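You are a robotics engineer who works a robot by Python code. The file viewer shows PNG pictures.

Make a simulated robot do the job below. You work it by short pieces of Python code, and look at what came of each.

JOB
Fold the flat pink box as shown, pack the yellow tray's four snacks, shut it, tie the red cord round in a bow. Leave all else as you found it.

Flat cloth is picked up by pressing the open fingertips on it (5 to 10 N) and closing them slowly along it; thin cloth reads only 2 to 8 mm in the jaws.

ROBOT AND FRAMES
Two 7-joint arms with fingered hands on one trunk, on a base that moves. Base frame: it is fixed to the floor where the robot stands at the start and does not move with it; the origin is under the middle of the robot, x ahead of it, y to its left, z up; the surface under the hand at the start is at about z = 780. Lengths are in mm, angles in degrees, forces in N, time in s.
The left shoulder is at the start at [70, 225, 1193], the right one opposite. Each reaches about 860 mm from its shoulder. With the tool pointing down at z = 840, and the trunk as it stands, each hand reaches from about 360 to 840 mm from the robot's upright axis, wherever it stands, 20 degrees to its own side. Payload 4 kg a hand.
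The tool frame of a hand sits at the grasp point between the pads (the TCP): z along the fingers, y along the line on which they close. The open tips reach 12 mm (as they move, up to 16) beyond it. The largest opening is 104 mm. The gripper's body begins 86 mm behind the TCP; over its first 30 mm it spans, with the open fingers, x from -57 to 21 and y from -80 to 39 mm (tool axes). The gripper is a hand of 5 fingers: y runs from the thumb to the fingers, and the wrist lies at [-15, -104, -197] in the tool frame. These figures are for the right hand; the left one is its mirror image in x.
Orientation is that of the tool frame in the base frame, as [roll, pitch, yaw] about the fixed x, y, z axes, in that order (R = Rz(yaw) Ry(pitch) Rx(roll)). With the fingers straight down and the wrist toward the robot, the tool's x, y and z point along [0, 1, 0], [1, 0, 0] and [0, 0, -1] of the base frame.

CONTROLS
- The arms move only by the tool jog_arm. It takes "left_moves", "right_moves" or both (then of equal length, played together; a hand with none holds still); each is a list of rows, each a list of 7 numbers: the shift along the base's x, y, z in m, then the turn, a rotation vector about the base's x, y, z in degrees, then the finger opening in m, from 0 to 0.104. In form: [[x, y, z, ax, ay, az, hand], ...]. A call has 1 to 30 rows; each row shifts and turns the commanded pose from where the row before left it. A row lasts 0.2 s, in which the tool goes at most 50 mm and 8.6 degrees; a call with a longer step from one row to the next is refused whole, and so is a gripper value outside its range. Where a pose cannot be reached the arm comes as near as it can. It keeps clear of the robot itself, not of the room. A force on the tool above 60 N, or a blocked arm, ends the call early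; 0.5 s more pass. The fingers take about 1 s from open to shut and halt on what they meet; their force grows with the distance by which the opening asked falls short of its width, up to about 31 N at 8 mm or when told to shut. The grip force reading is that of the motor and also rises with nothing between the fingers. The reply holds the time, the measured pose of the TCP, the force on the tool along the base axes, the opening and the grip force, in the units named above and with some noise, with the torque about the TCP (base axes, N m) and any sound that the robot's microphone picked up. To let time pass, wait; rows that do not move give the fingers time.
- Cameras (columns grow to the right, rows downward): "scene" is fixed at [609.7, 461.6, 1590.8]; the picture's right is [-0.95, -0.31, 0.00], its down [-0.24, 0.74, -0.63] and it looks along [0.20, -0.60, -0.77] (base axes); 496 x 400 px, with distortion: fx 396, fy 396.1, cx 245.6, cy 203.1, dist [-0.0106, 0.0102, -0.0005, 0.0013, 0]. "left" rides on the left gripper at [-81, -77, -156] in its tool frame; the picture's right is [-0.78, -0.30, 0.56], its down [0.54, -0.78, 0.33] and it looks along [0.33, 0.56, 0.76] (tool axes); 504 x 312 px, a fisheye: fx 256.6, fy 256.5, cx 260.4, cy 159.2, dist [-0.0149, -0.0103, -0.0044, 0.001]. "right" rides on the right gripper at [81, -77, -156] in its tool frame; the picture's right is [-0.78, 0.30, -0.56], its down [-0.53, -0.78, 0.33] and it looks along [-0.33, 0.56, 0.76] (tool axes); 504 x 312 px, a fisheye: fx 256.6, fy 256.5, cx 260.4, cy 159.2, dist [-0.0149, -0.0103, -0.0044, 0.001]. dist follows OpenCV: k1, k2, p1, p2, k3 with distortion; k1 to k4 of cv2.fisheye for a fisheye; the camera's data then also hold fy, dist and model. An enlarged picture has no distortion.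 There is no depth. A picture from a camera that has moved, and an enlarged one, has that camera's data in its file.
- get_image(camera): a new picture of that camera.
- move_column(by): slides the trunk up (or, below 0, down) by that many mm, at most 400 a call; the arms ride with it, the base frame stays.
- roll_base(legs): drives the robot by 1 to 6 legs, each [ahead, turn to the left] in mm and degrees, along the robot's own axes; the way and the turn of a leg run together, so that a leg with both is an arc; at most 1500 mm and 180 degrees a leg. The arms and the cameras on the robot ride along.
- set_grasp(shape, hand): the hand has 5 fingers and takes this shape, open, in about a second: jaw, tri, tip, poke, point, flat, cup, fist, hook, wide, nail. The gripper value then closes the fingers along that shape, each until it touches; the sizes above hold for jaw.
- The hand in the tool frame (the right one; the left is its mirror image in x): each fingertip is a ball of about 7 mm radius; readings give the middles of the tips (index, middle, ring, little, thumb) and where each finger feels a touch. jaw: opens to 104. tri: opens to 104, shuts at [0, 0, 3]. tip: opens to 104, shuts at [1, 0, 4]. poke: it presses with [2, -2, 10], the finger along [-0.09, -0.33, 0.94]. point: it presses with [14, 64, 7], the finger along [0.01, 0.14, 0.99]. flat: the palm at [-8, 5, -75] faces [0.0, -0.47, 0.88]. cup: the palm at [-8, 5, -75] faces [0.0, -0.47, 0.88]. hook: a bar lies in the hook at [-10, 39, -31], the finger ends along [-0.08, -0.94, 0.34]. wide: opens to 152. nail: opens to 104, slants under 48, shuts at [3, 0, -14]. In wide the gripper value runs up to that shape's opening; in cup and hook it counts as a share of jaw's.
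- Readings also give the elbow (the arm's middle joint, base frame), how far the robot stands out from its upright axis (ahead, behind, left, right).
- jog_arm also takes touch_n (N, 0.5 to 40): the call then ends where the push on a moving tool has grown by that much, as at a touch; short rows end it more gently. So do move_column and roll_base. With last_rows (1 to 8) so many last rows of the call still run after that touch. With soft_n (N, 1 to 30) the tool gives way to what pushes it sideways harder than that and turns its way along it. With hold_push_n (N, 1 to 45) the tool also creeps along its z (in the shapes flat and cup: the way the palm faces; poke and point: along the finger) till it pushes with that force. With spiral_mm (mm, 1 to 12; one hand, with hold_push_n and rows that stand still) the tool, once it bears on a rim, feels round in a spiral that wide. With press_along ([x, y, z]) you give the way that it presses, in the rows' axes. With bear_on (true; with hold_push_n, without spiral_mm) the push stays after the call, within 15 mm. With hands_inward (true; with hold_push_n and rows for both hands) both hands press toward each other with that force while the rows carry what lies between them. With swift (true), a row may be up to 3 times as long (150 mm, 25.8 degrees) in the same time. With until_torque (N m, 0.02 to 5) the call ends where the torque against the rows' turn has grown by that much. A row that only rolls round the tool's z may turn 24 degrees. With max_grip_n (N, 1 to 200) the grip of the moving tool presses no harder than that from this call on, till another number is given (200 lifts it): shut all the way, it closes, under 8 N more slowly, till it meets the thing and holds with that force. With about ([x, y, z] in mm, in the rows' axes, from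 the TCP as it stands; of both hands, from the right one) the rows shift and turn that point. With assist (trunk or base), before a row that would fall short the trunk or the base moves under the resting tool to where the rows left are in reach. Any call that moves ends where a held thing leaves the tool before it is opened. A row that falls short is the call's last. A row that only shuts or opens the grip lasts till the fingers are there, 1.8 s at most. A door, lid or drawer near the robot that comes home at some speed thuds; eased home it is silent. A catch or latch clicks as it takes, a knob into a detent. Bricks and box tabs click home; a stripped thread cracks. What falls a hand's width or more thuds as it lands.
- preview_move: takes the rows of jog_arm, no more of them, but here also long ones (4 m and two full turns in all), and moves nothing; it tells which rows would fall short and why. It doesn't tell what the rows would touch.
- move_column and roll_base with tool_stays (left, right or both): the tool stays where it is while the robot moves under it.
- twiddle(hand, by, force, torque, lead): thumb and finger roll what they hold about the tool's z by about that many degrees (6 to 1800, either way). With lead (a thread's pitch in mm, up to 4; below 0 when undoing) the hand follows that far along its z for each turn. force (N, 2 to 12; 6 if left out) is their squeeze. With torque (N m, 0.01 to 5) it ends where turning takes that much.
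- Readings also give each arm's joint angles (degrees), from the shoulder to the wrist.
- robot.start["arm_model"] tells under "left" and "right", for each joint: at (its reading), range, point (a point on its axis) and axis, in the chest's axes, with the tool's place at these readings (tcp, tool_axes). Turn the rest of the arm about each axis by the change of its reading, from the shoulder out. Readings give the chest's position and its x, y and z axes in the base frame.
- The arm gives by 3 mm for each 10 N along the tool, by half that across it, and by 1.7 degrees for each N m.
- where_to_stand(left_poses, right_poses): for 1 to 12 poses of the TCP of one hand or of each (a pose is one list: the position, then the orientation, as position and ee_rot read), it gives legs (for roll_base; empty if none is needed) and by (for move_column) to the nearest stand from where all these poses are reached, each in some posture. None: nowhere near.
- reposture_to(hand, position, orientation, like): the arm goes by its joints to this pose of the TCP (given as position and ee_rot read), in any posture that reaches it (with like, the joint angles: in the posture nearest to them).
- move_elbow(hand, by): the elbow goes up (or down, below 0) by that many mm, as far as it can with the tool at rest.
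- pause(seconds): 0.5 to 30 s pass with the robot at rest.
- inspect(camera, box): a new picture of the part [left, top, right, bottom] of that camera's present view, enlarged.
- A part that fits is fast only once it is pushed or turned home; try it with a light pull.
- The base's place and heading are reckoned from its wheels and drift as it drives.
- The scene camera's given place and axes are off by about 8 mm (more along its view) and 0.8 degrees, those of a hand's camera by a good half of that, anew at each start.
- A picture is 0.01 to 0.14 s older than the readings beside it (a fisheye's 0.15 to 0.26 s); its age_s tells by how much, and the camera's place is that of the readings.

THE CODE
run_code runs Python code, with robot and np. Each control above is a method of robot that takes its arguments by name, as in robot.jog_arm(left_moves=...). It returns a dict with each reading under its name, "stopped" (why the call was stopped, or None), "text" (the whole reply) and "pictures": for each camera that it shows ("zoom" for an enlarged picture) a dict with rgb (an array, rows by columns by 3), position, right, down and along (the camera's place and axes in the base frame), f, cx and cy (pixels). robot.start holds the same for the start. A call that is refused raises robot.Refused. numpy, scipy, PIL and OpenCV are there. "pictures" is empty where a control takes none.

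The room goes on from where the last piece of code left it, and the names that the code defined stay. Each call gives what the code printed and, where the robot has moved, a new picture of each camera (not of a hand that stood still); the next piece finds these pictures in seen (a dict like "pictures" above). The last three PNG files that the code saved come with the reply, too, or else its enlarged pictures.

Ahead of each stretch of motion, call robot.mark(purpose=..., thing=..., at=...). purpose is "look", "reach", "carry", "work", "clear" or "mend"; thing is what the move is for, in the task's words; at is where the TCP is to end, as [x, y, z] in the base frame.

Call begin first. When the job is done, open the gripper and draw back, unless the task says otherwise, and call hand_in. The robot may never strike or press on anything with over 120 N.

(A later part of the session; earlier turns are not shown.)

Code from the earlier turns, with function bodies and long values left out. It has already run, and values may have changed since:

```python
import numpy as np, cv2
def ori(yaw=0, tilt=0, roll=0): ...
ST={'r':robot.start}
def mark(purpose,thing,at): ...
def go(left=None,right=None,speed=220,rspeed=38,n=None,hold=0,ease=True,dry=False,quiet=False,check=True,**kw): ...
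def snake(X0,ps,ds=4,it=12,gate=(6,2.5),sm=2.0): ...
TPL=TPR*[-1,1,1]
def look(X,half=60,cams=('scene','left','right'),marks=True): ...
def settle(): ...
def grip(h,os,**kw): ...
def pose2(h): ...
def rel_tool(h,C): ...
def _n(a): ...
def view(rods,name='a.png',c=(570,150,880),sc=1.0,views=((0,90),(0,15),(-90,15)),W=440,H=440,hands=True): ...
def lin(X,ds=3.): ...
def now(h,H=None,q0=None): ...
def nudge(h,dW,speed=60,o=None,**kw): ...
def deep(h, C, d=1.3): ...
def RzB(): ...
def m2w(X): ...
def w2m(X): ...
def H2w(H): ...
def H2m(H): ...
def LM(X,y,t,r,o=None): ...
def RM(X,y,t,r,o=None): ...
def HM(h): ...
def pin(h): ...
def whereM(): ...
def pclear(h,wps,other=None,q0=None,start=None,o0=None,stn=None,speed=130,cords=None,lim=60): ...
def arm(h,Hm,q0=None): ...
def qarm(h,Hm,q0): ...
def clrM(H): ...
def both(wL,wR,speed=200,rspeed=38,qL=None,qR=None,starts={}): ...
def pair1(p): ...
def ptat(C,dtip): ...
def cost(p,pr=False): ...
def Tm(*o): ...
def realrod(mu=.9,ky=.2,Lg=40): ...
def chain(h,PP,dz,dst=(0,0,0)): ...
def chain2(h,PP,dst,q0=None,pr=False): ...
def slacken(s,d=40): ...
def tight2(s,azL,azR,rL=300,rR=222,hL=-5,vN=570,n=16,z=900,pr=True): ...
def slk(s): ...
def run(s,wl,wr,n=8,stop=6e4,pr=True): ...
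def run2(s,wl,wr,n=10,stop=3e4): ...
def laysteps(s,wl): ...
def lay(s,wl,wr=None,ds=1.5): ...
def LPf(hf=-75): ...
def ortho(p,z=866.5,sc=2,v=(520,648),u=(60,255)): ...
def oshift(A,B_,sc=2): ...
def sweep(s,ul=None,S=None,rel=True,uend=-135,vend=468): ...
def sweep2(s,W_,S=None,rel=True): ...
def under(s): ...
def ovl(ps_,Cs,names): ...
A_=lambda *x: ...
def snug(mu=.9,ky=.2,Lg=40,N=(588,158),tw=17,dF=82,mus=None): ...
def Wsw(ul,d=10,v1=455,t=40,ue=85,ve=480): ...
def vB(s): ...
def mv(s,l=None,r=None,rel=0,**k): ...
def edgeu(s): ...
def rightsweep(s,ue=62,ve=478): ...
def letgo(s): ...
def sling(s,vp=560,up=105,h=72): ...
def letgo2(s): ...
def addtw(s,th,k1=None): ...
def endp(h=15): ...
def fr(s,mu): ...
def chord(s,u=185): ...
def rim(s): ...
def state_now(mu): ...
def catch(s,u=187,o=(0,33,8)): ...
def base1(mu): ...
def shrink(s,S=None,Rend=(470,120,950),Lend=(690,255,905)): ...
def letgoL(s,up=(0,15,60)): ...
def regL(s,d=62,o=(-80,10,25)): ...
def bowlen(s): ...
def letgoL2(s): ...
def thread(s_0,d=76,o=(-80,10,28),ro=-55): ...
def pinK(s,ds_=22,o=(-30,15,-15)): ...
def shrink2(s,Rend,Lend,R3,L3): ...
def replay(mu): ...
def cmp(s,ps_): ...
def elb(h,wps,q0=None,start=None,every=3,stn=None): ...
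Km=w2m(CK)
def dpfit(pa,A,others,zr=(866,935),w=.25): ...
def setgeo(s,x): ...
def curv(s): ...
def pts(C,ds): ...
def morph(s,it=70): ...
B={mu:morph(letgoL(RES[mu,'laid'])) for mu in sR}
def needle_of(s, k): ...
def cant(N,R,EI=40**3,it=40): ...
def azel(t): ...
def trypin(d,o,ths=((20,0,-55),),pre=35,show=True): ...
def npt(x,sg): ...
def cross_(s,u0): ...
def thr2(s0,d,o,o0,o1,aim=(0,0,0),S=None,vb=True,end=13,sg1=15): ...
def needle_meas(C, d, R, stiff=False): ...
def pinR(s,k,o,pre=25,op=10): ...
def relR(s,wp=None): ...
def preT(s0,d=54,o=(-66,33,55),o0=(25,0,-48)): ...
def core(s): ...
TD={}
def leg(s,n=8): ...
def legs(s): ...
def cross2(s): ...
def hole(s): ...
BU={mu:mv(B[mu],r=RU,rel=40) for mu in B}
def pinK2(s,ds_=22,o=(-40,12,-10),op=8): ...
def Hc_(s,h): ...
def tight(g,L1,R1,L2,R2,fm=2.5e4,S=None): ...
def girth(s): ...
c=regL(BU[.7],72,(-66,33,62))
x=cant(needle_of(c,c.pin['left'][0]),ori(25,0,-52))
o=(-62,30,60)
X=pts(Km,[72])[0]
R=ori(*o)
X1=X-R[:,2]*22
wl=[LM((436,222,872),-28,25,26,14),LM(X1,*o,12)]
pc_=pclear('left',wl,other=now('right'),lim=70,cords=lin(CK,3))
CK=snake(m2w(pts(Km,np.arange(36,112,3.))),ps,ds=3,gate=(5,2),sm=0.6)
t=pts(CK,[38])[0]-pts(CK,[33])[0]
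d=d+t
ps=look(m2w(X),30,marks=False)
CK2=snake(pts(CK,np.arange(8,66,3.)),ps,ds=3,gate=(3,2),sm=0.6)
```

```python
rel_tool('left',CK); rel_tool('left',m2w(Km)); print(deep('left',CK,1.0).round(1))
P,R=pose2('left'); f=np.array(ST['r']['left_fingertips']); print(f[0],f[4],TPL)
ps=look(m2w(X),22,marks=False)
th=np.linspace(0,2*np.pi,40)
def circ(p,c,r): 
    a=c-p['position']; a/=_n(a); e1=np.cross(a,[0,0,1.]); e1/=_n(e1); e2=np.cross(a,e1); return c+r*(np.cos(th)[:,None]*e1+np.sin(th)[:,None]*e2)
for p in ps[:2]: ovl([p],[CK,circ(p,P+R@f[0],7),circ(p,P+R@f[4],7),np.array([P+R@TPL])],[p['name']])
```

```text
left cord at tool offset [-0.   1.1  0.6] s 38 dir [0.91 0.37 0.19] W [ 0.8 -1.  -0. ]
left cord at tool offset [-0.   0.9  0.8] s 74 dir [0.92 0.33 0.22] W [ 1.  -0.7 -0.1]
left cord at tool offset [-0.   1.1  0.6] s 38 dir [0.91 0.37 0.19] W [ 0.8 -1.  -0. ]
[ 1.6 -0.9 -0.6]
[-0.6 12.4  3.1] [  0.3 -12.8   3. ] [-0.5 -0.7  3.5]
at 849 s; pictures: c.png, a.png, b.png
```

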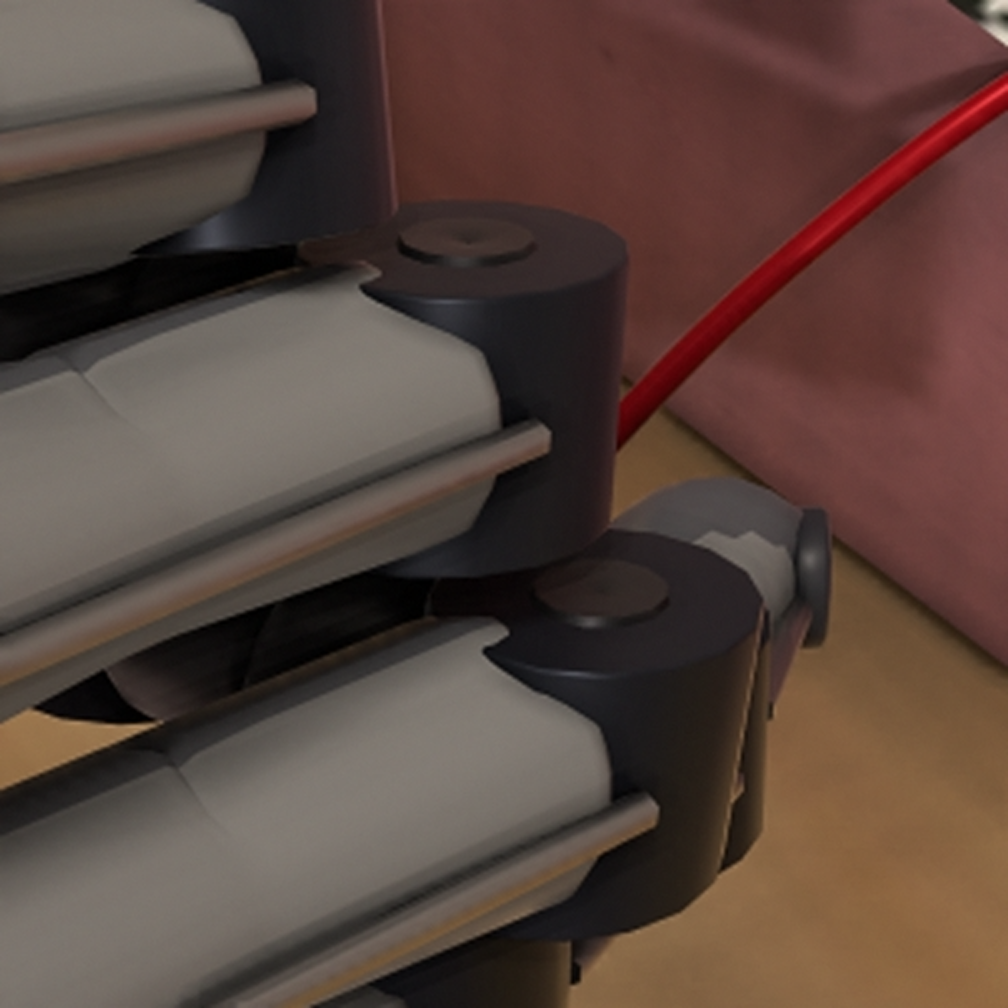

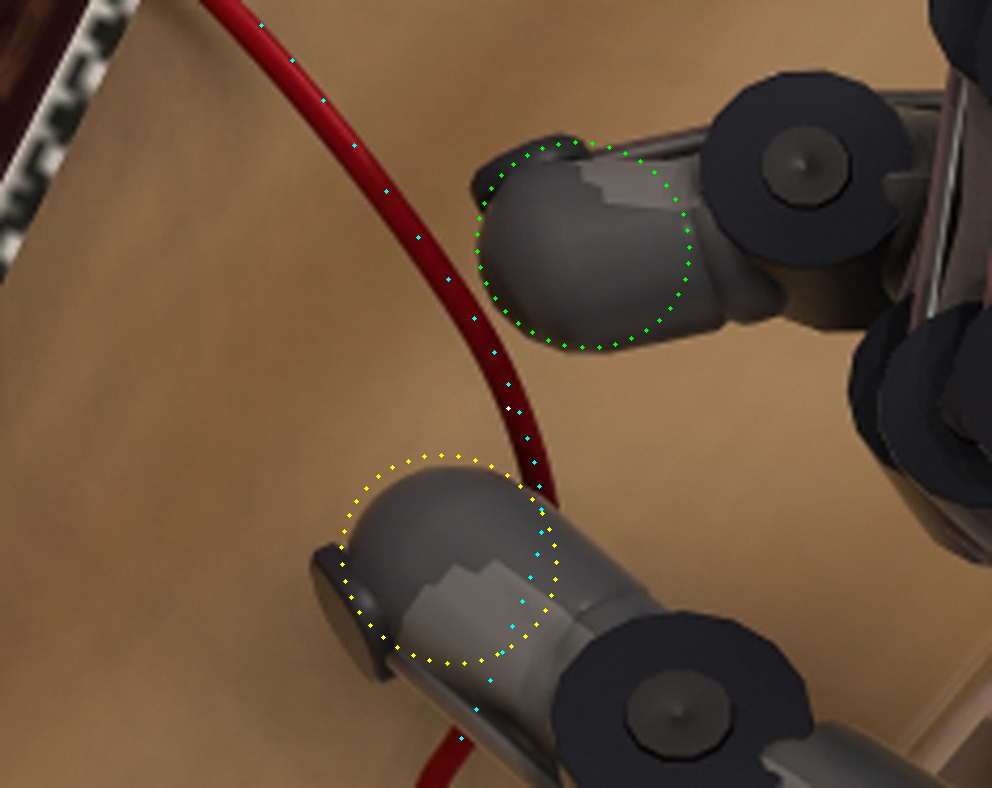

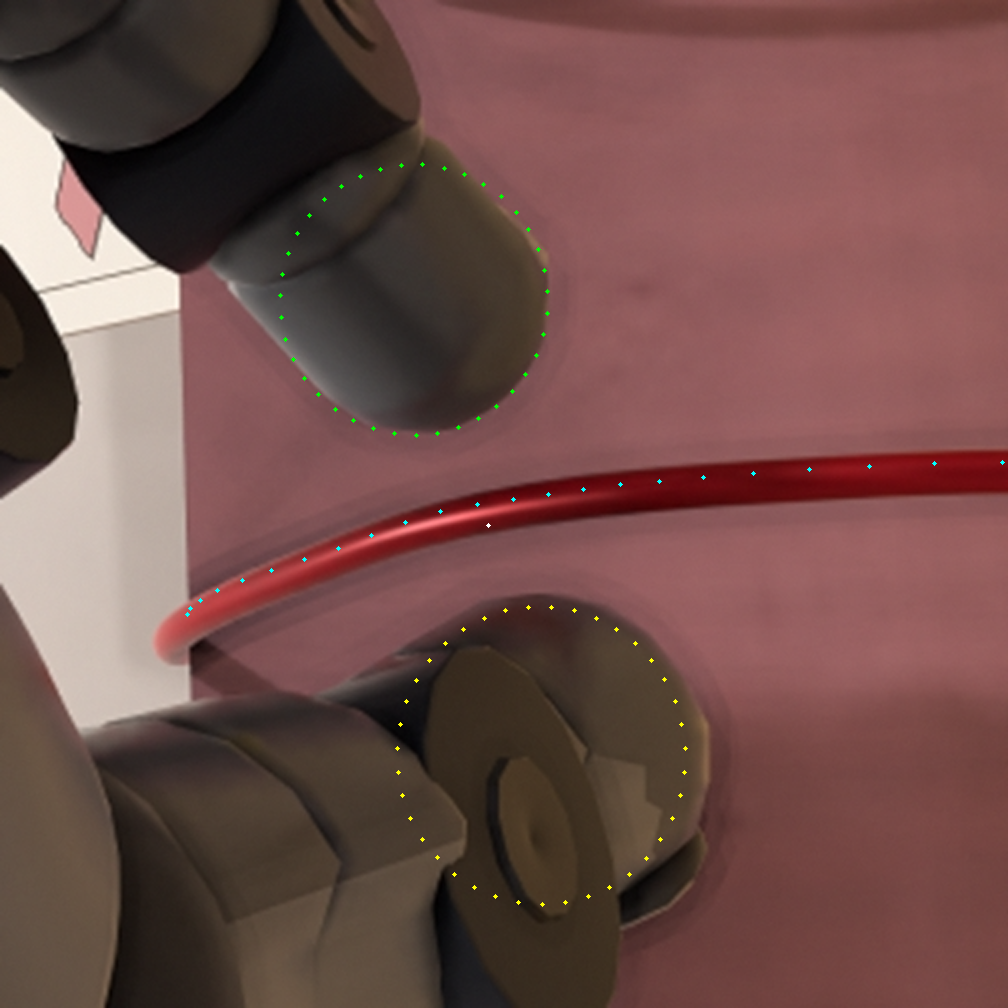

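```python
nudge('left',[1.7,-0.3,-0.7],speed=30)
rel_tool('left',CK)
grip('left',[6,2,0,0],max_grip_n=4); whereM()
ps=look(m2w(np.array([478,208,835.])),55,marks=False)
```

```text
left cord at tool offset [ 0.4  0.9 -1.7] s 38 dir [0.91 0.37 0.2 ] W [-1.1 -1.   1.3]
  >>  Lmean [ 0.02 -0.04 -0.02] | Rmean [-0.05 -0.01 -0.18]
left w 0.0 g 4.4 [-2.3  3.7  4.2] [ 0.2 -5.7  4.2] d 9.7 
L pinch(M) [477.3 205.1 842.7] ytr [-62.  30.  60.]
R pinch(M) [487.8  95.6 934.4] ytr [18. 14. 15.]
at 852 s; pictures: scene, left, a.png, b.png, c.png
```

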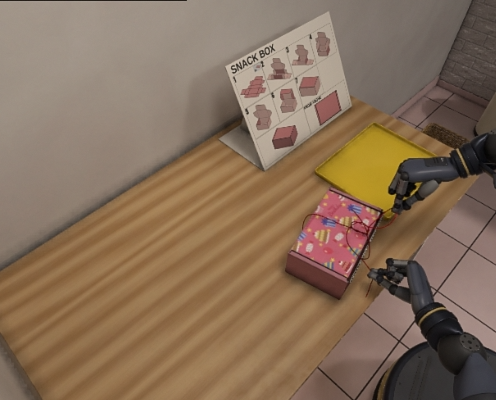

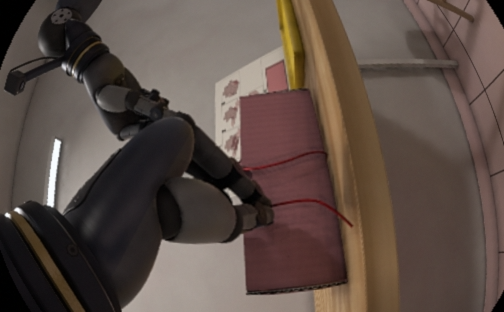

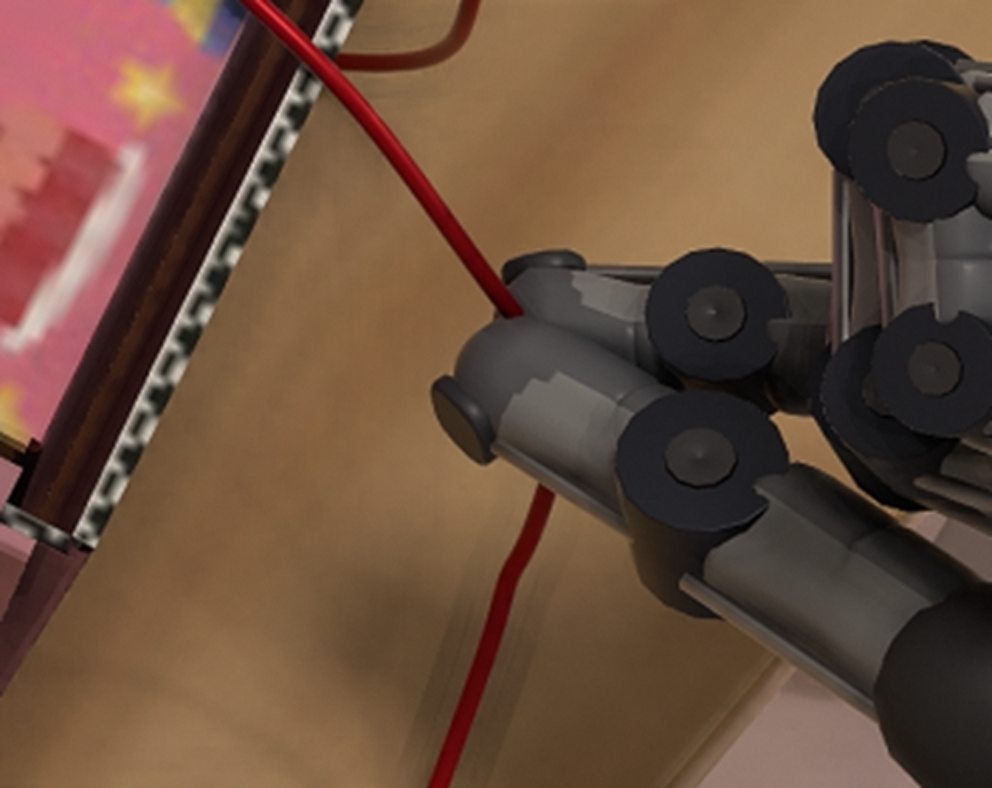

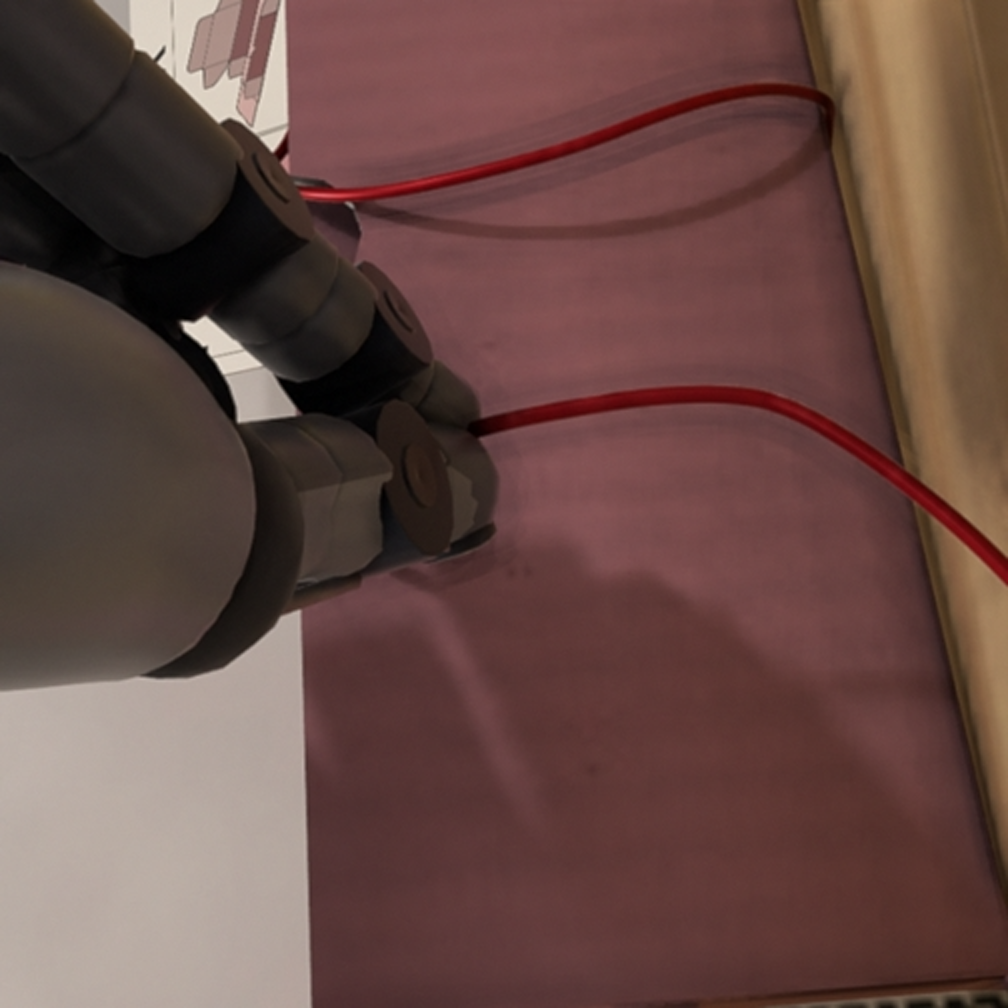

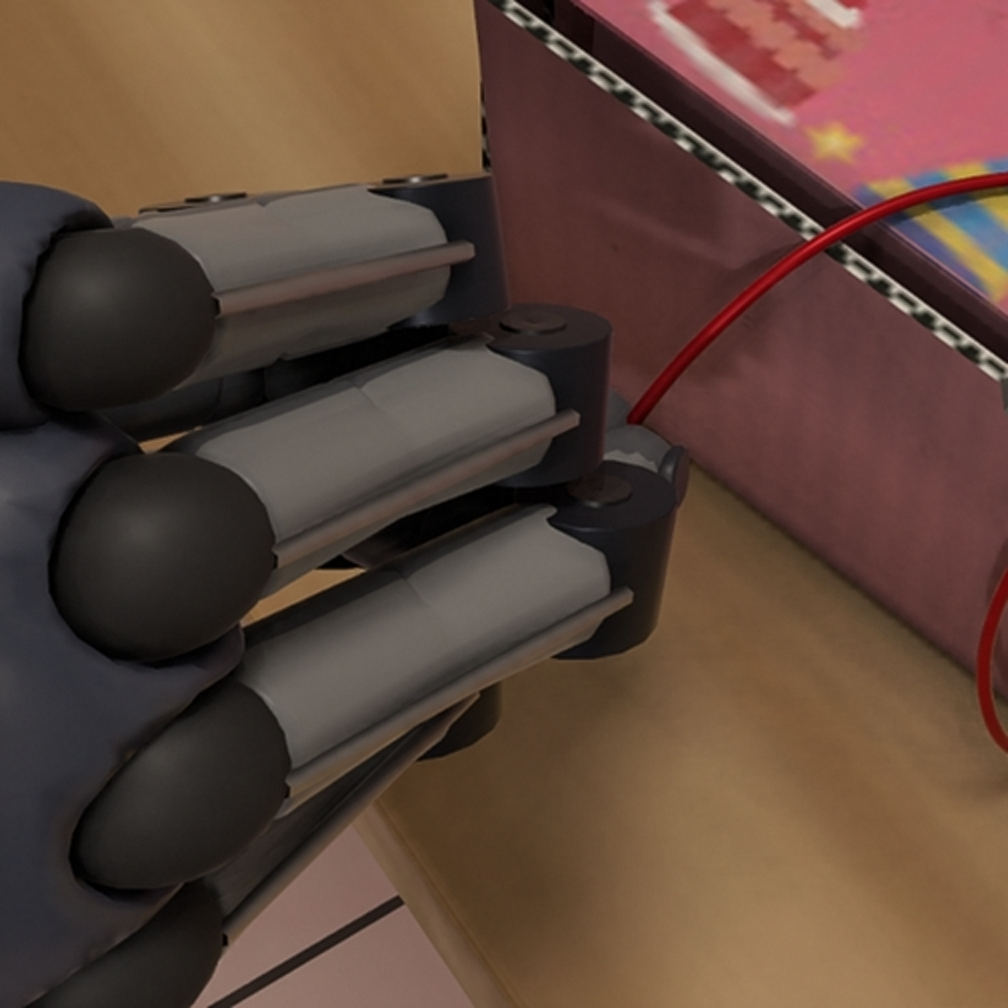

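```python
ps=look(m2w(np.array([475,212,820.])),62,marks=False)
Xp=pin('left'); print(w2m(Xp))
C0=m2w(pts(Km,np.arange(0,118,3.)))
CN=snake(C0,ps,ds=3,gate=(6,2.5),sm=0.6); ovl(ps,[CN],['a.png','b.png','c.png'])
Kn=w2m(CN); 
for s_ in range(0,116,8): print(s_,pts(Kn,[s_])[0].round(1))
rel_tool('left',CN)
```

```text
[493.00498206 214.76356609 842.59516737]
len 118 seen [31 25 14] of 40 rms [0.15 0.15 0.11]
0 [467.4 228.8 779. ]
8 [467.6 223.2 784.7]
16 [468.2 217.  789.6]
24 [469.1 211.1 795. ]
32 [469.9 206.3 801.3]
40 [470.3 203.8 808.8]
48 [470.2 203.5 816.8]
56 [470.4 203.9 824.8]
64 [472.6 204.  832.4]
72 [476.9 204.5 839.2]
80 [481.5 204.7 845.6]
88 [487.1 204.5 851.4]
96 [493.3 203.6 856.3]
104 [499.8 202.5 861. ]
112 [506.3 201.  865.2]
left cord at tool offset [0.  0.4 1.4] s 75 dir [0.97 0.21 0.15] W [ 1.3 -0.2 -0.5]
at 852 s; pictures: a.png, b.png, c.png
```

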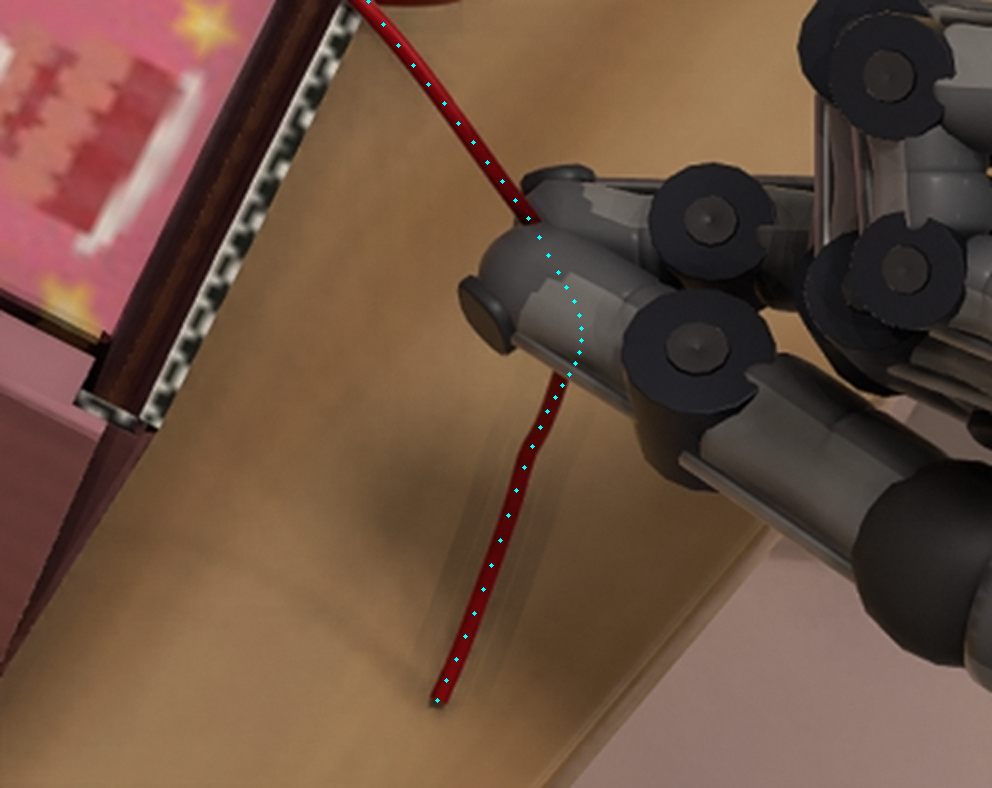

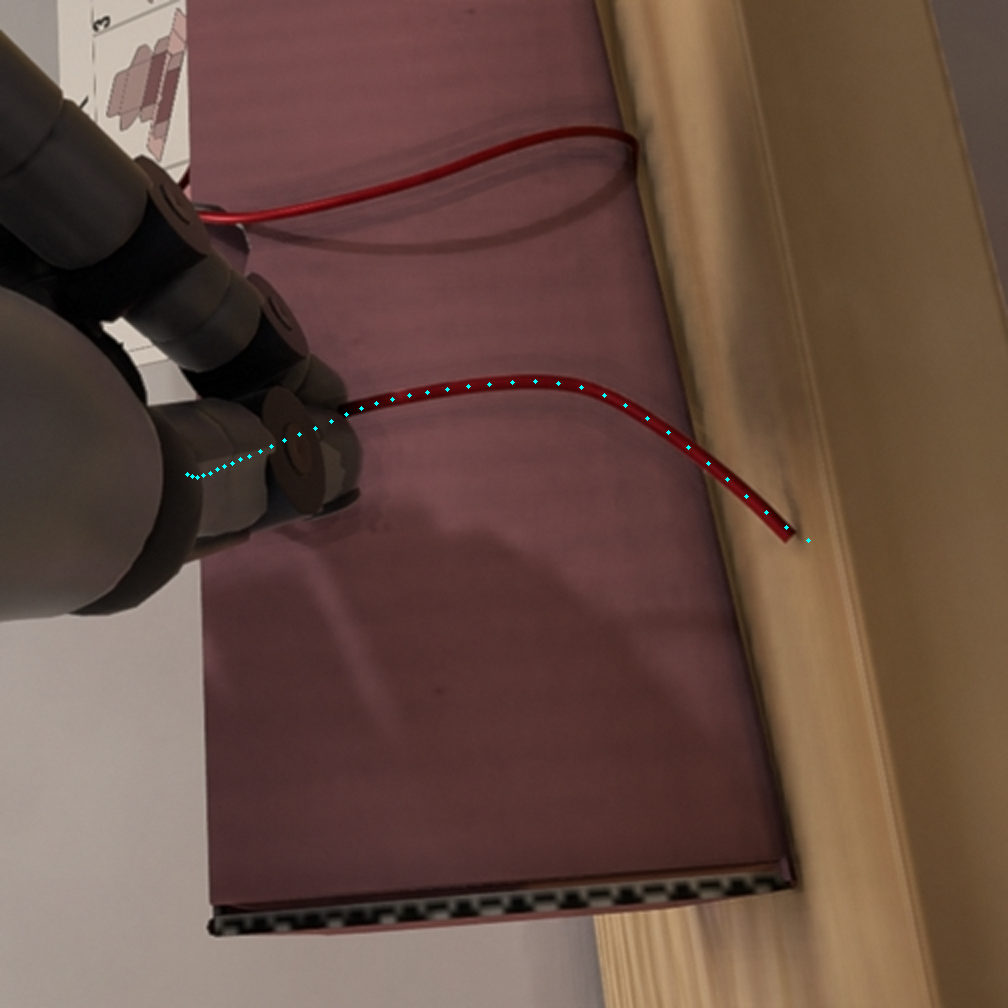

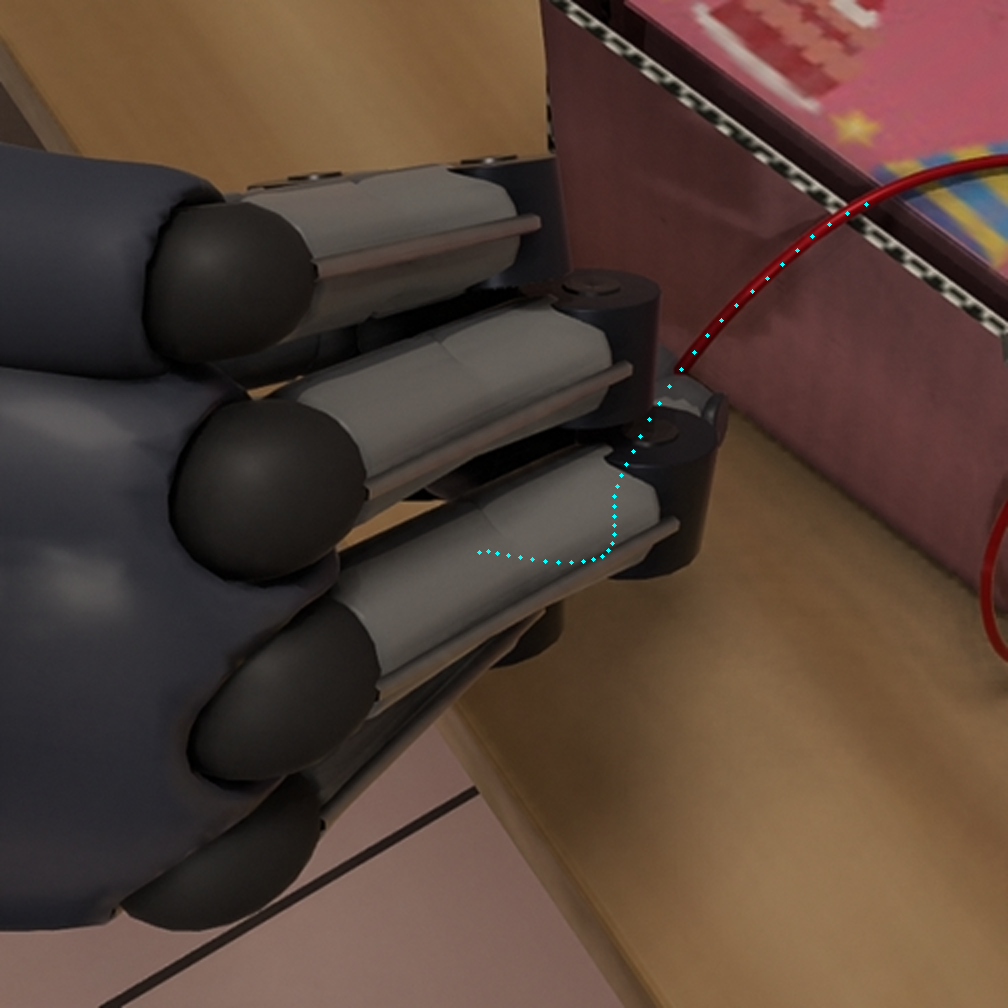

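```python
def sethold(s,Kn,d,H):
    # put the model's left pinch and needle to the measured ones
    s=s.cp(); k=s.idx('K',d+1); P,R,_=H; X=P+R@TPL; nk=s.n-k+7; ik=s.n-1-np.arange(nk); ds=np.r_[0,np.cumsum(s.l[::-1][:nk-1])]; i0=s.n-1-k
    ds=ds+(d-(ds[i0]+ds[i0-1])/2); T=pts(Kn,np.maximum(ds,0)); T+=X-(T[i0]+T[i0-1])/2
    if ds[0]<0: T[0]=T[1]+(T[1]-T[2])
    for i in range(25):
        x=s.x.copy(); dd=T-x[ik]; x[ik]+=dd*np.minimum(1,1.5/(_n(dd)+1e-9))[:,None]; setgeo(s,x); s.c=60; s.step()
    x=s.x.copy(); x[ik]=T; setgeo(s,x); w=curv(s); j=np.arange(k+1,s.n-2); s.w0[j]=w[j]; s.w0[k]=0
    s.H['left']=(P,R,0); s.pin['left']=[k,(s.x[k]-P)@R,(s.x[k+1]-P)@R,s.m[k]@R]; s.c=3; s.relax(30); print('dev',_n(s.x[ik]-T).round()[::3]); return s
Kn2=pts(Kn,np.arange(3,116,1.))
HL=HM('left'); print(HL[0]+HL[1]@TPL)
BH={mu:sethold(B[mu],Kn2,72,HL) for mu in B}
N=needle_of(BH[.7],BH[.7].pin['left'][0]); print(N['l'].sum()-3)
for th in [(25,0,-52),(35,0,-52),(40,-10,-52),(40,-10,-58),(35,10,-55)]:
    x=cant(N,ori(*th)); print(th,'root',azel(x[1]-x[0]),'mid',azel(x[-7]-x[-9]),'tip',azel(x[-1]-x[-4]),x[-1].round())
```

```text
[477.17257793 205.15517531 842.59516737]
dev [0. 0. 0. 0. 0. 0. 2.]
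dev [0. 0. 0. 0. 0. 0. 1.]
dev [0. 0. 0. 0. 0. 0. 1.]
74.46057857133027
(25, 0, -52) root [ 2. 59.] mid [  1. -18.] tip [-50. -34.] [-18. -56. -13.]
(35, 0, -52) root [12. 59.] mid [ 11. -18.] tip [-40. -34.] [ -8. -59. -13.]
(40, -10, -52) root [19. 61.] mid [ 10. -16.] tip [-39. -29.] [ -8. -60.  -9.]
(40, -10, -58) root [14. 67.] mid [  8. -11.] tip [-40. -28.] [-11. -59.  -5.]
(35, 10, -55) root [ 9. 59.] mid [ 16. -17.] tip [-34. -39.] [ -4. -59. -14.]
at 852 s; pictures: none, as the robot has not moved
```

```python
def carry(s,o0,Xp,RU_):
    o=np.array([-62,30,60.]); o0=np.array(o0,float)
    W=[((474,222,872),*(o*.85+o0*.15)),((490,240,900),*(o*.5+o0*.5)),(Xp,*o0)]
    return mv(s,l=W,r=RU_,rel=40),W
def push(s,o0,o1,aim=(0,0,3),vb=True,end=9,sg1=28,S=None):
    k=s.pin['left'][0]; N=needle_of(s,k); Ln=N['l'].sum()-3; x=cant(N,ori(*o0)); h=hole(s); Hc=np.array([h[1],h[3],h[2]])+aim; dl=Hc_(s,'left')+x[-1]-s.x[-1]; W=[]
    if vb: print(' pre',Hc_(s,'left').round(),'hole',h,'tip',s.x[-1].round(),azel(s.x[-1]-s.x[-4]),'mid',azel(s.x[-7]-s.x[-9]),'dl',dl.round())
    for sg in list(np.arange(-8,Ln-end-5,12))+[Ln-end]:
        f=np.clip((sg-sg1)/(Ln-end-sg1),0,1); oo=np.array(o0)*(1-f)+np.array(o1)*f; x=cant(N,ori(*oo)); p,t=npt(x,sg); Xp=Hc-p+dl*max(0,1-max(sg,0)/40)
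        s=mv(s,l=[(Xp,*oo)],rel=8,thr=3); W.append((Xp,*oo))
        if vb: c_=clrM(s.H); print('  sg %.0f'%sg,Xp.round(),oo.round(),azel(t),'cross',cross_(s,Hc[1]),'tip',s.x[-1].round(),c_['lbox'],c_['hh'])
        if S is not None: S.append(s)
    s.relax(20); return s,W
RU=[((497,92,962),25,14,20)]
o0=(45,-5,-55); o1=(35,0,-38)
PR={}
for mu in B:
    PR[mu],W=carry(BH[mu],o0,(538,222,906),RU); S=[]
    c,W2=push(PR[mu],o0,o1,aim=(3,0,3),vb=mu==.7,S=S); e=letgoL2(c); print(mu,'pushed',core(c),c.x[-1].round(),'\n    free',core(e),legs(e)); TD['n',mu]=(c,e,S)
view([PR[.7],TD['n',.7][2][3],TD['n',.7][0],TD['n',.7][1]],'a.png',c=(540,150,890),sc=2.0,H=330,views=((0,90),(0,5),(-90,5)))
wl=[LM(*w) for w in W]; wr=[RM(*w) for w in RU]
print(pclear('left',wl,other=now('right'),lim=70)); print(pclear('right',wr,lim=70)); print(both(wl,wr)); print(pclear('left',wl+[LM(*w) for w in W2],lim=70))
```

```text
0.5 pushed core [547. 130. 889.] ext [37.  6. 34.] Ktail 63 (6 off) Ftail 96 [533.  82. 868.] 
    free core [545. 128. 888.] ext [36.  7. 34.] Ktail 50 (15 off) Ftail 96 0:[563, 130, 886](3) 12:[570, 137, 879](12) 18:[573, 141, 876](18) 24:[575, 146, 874](23) 30:[576, 151, 872](29) 36:[577, 157, 870](34) 45:[574, 165, 868](41)
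 pre [538. 222. 906.] hole [ 12.1 538.  892.  133.1] tip [536. 164. 893.] [-33. -36.] mid [ 17. -18.] dl [-0. -2.  4.]
  sg -8 [546. 197. 912.] [ 45.  -5. -55.] [-33. -32.] cross None tip [545. 139. 899.] (28.2, 'little') (104.4, 'thumb/index')
  sg 4 [541. 189. 905.] [ 45.  -5. -55.] [-33. -32.] cross (4, array([541., 133., 895.])) tip [539. 130. 892.] (21.4, 'little') (97.2, 'thumb/index')
  sg 16 [535. 180. 898.] [ 45.  -5. -55.] [-30. -29.] cross (16, array([541., 133., 894.])) tip [534. 122. 885.] (14.7, 'little') (91.1, 'thumb/index')
  sg 28 [531. 171. 891.] [ 45.  -5. -55.] [-15. -25.] cross (28, array([541., 133., 894.])) tip [529. 113. 878.] (10.1, 'little') (84.8, 'thumb/index')
  sg 40 [531. 161. 889.] [ 42.  -3. -50.] [ 15. -20.] cross (39, array([541., 132., 893.])) tip [529. 104. 871.] (12.6, 'little') (72.9, 'thumb/index')
  sg 52 [535. 152. 887.] [ 39.  -2. -44.] [ 22. -11.] cross (52, array([541., 133., 895.])) tip [531.  94. 868.] (14.0, 'thumb') (59.4, 'thumb/index')
  sg 65 [539. 140. 889.] [ 35.   0. -38.] [15. 25.] cross (65, array([541., 133., 895.])) tip [532.  83. 868.] (16.2, 'thumb') (41.2, 'cam/thumb')
0.7 pushed core [544. 132. 891.] ext [37.  5. 31.] Ktail 65 (5 off) Ftail 100 [532.  83. 868.] 
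    free core [543. 130. 891.] ext [37.  4. 32.] Ktail 54 (12 off) Ftail 100 0:[561, 133, 890](3) 12:[568, 139, 883](13) 18:[571, 143, 880](18) 24:[573, 148, 877](24) 30:[575, 153, 874](29) 36:[575, 158, 872](35) 45:[572, 167, 869](42)
0.9 pushed core [541. 130. 891.] ext [37. 11. 29.] Ktail 65 (5 off) Ftail 102 [530.  82. 868.] 
    free core [541. 128. 890.] ext [37.  8. 31.] Ktail 55 (10 off) Ftail 103 0:[558, 133, 892](3) 12:[566, 139, 885](12) 18:[569, 143, 881](18) 24:[571, 147, 878](23) 30:[573, 152, 875](29) 36:[573, 158, 873](35) 45:[571, 166, 870](42)
({'door': (51, 'upper'), 'table': (62, 'thumb'), 'box': (24, 'index'), 'other': (39, 'cam/cam')}, array([ -2.,  11., -25., 119., -13., -55.,  94.]), array([ 32., 309., 918.]))
({'joint': (68, 'q4/4')}, array([ 57.,  53., -79., 125.,  29., -45.,  72.]), array([ 406., -372., 1132.]))
((63, 'cam', 'cam'), 'at 23/43')
({'door': (51, 'upper'), 'table': (62, 'thumb'), 'box': (12, 'little')}, array([  8.,   0., -36., 110., -21., -72.,  83.]), array([104., 260., 919.]))
at 852 s; pictures: a.png
```

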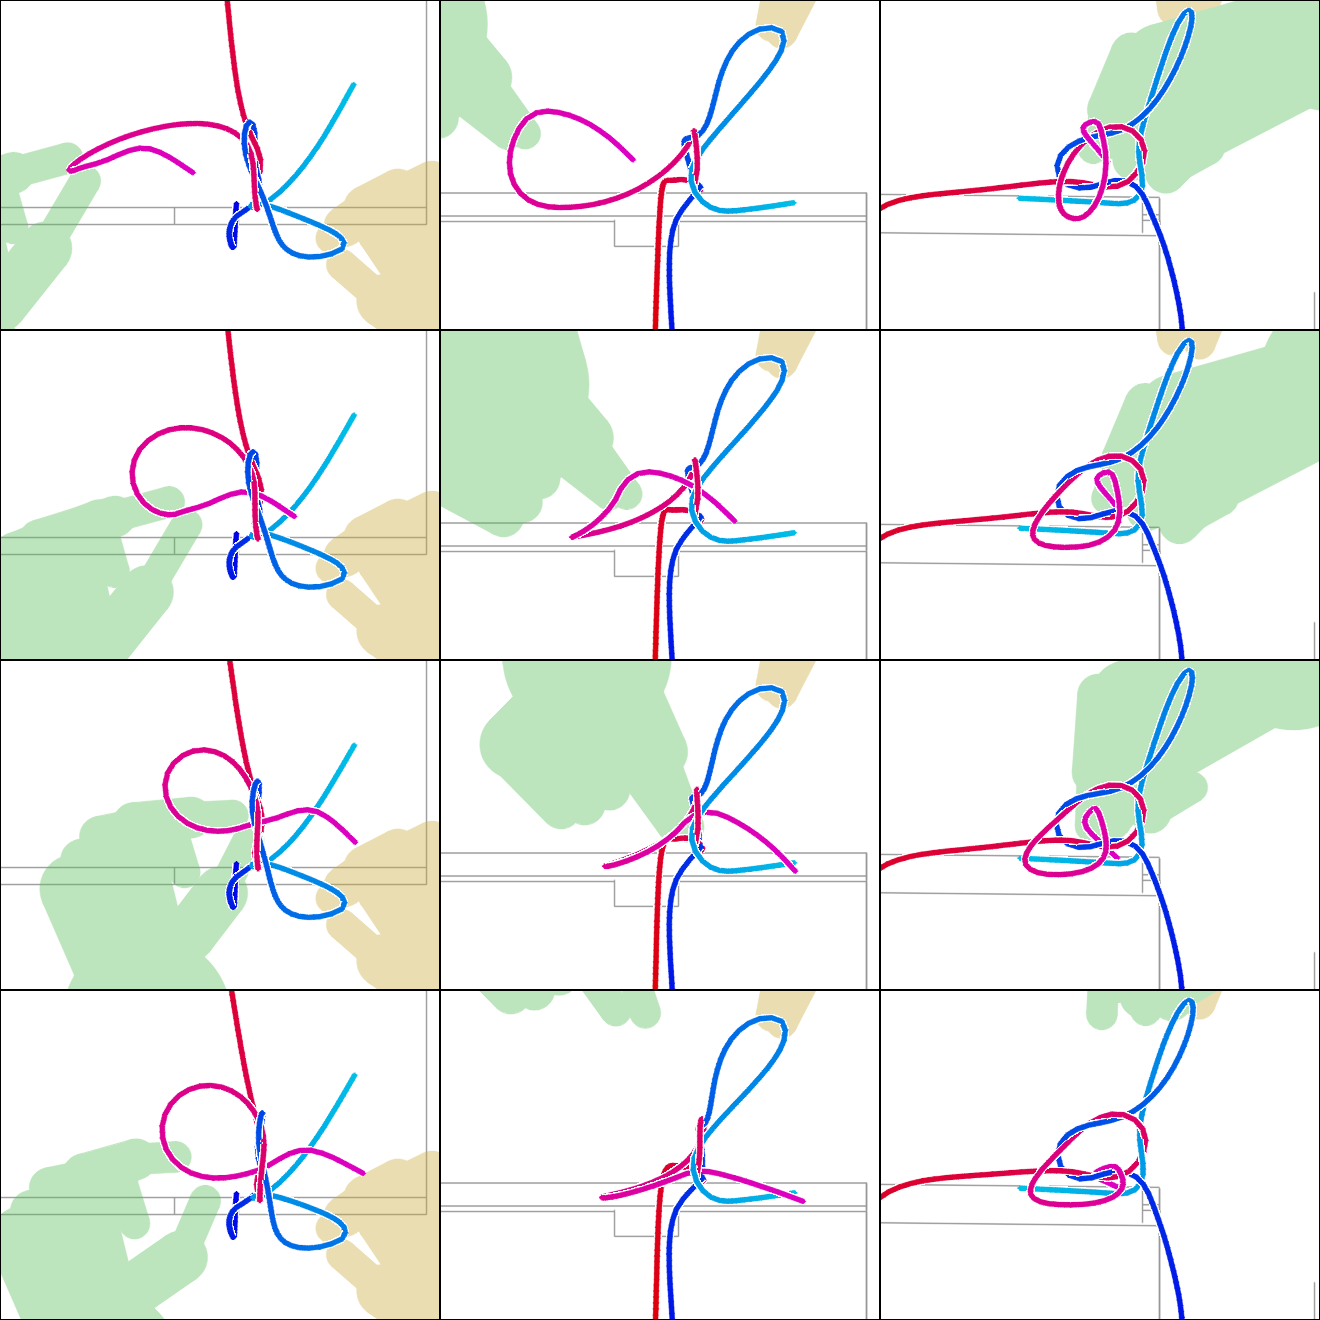

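```python
mark('carry','red cord: left tail to the knot',m2w(np.array([538,222,906.])))
go(wl,wr,speed=90,rspeed=36,max_grip_n=4); robot.pause(seconds=0.5); settle(); whereM()
ps=look(m2w(np.array([540,165,892.])),65,marks=False); cmp(PR[.7],ps)
```

```text
L [515.4 226.1 907.2] ytr [ 59.5  -4.8 -55.2] F [-0.4 -1.5  0.3] w 0.0 g 4.3 el [ 32 308 920] q [ -3  11 -25 119 -13 -54  94]
R [513.8  88.1 965. ] ytr [40.1 14.  19.8] F [-0.5  1.2  0.4] w 0.0 g 4.1 el [ 408 -374 1130] q [ 57  52 -78 125  30 -46  71]
L pinch(M) [536.5 222.3 906.2] ytr [ 45.  -5. -55.]
R pinch(M) [498.3  93.5 961.6] ytr [25. 14. 20.]
at 858 s; pictures: scene, right, left, a.png, b.png, c.png
```

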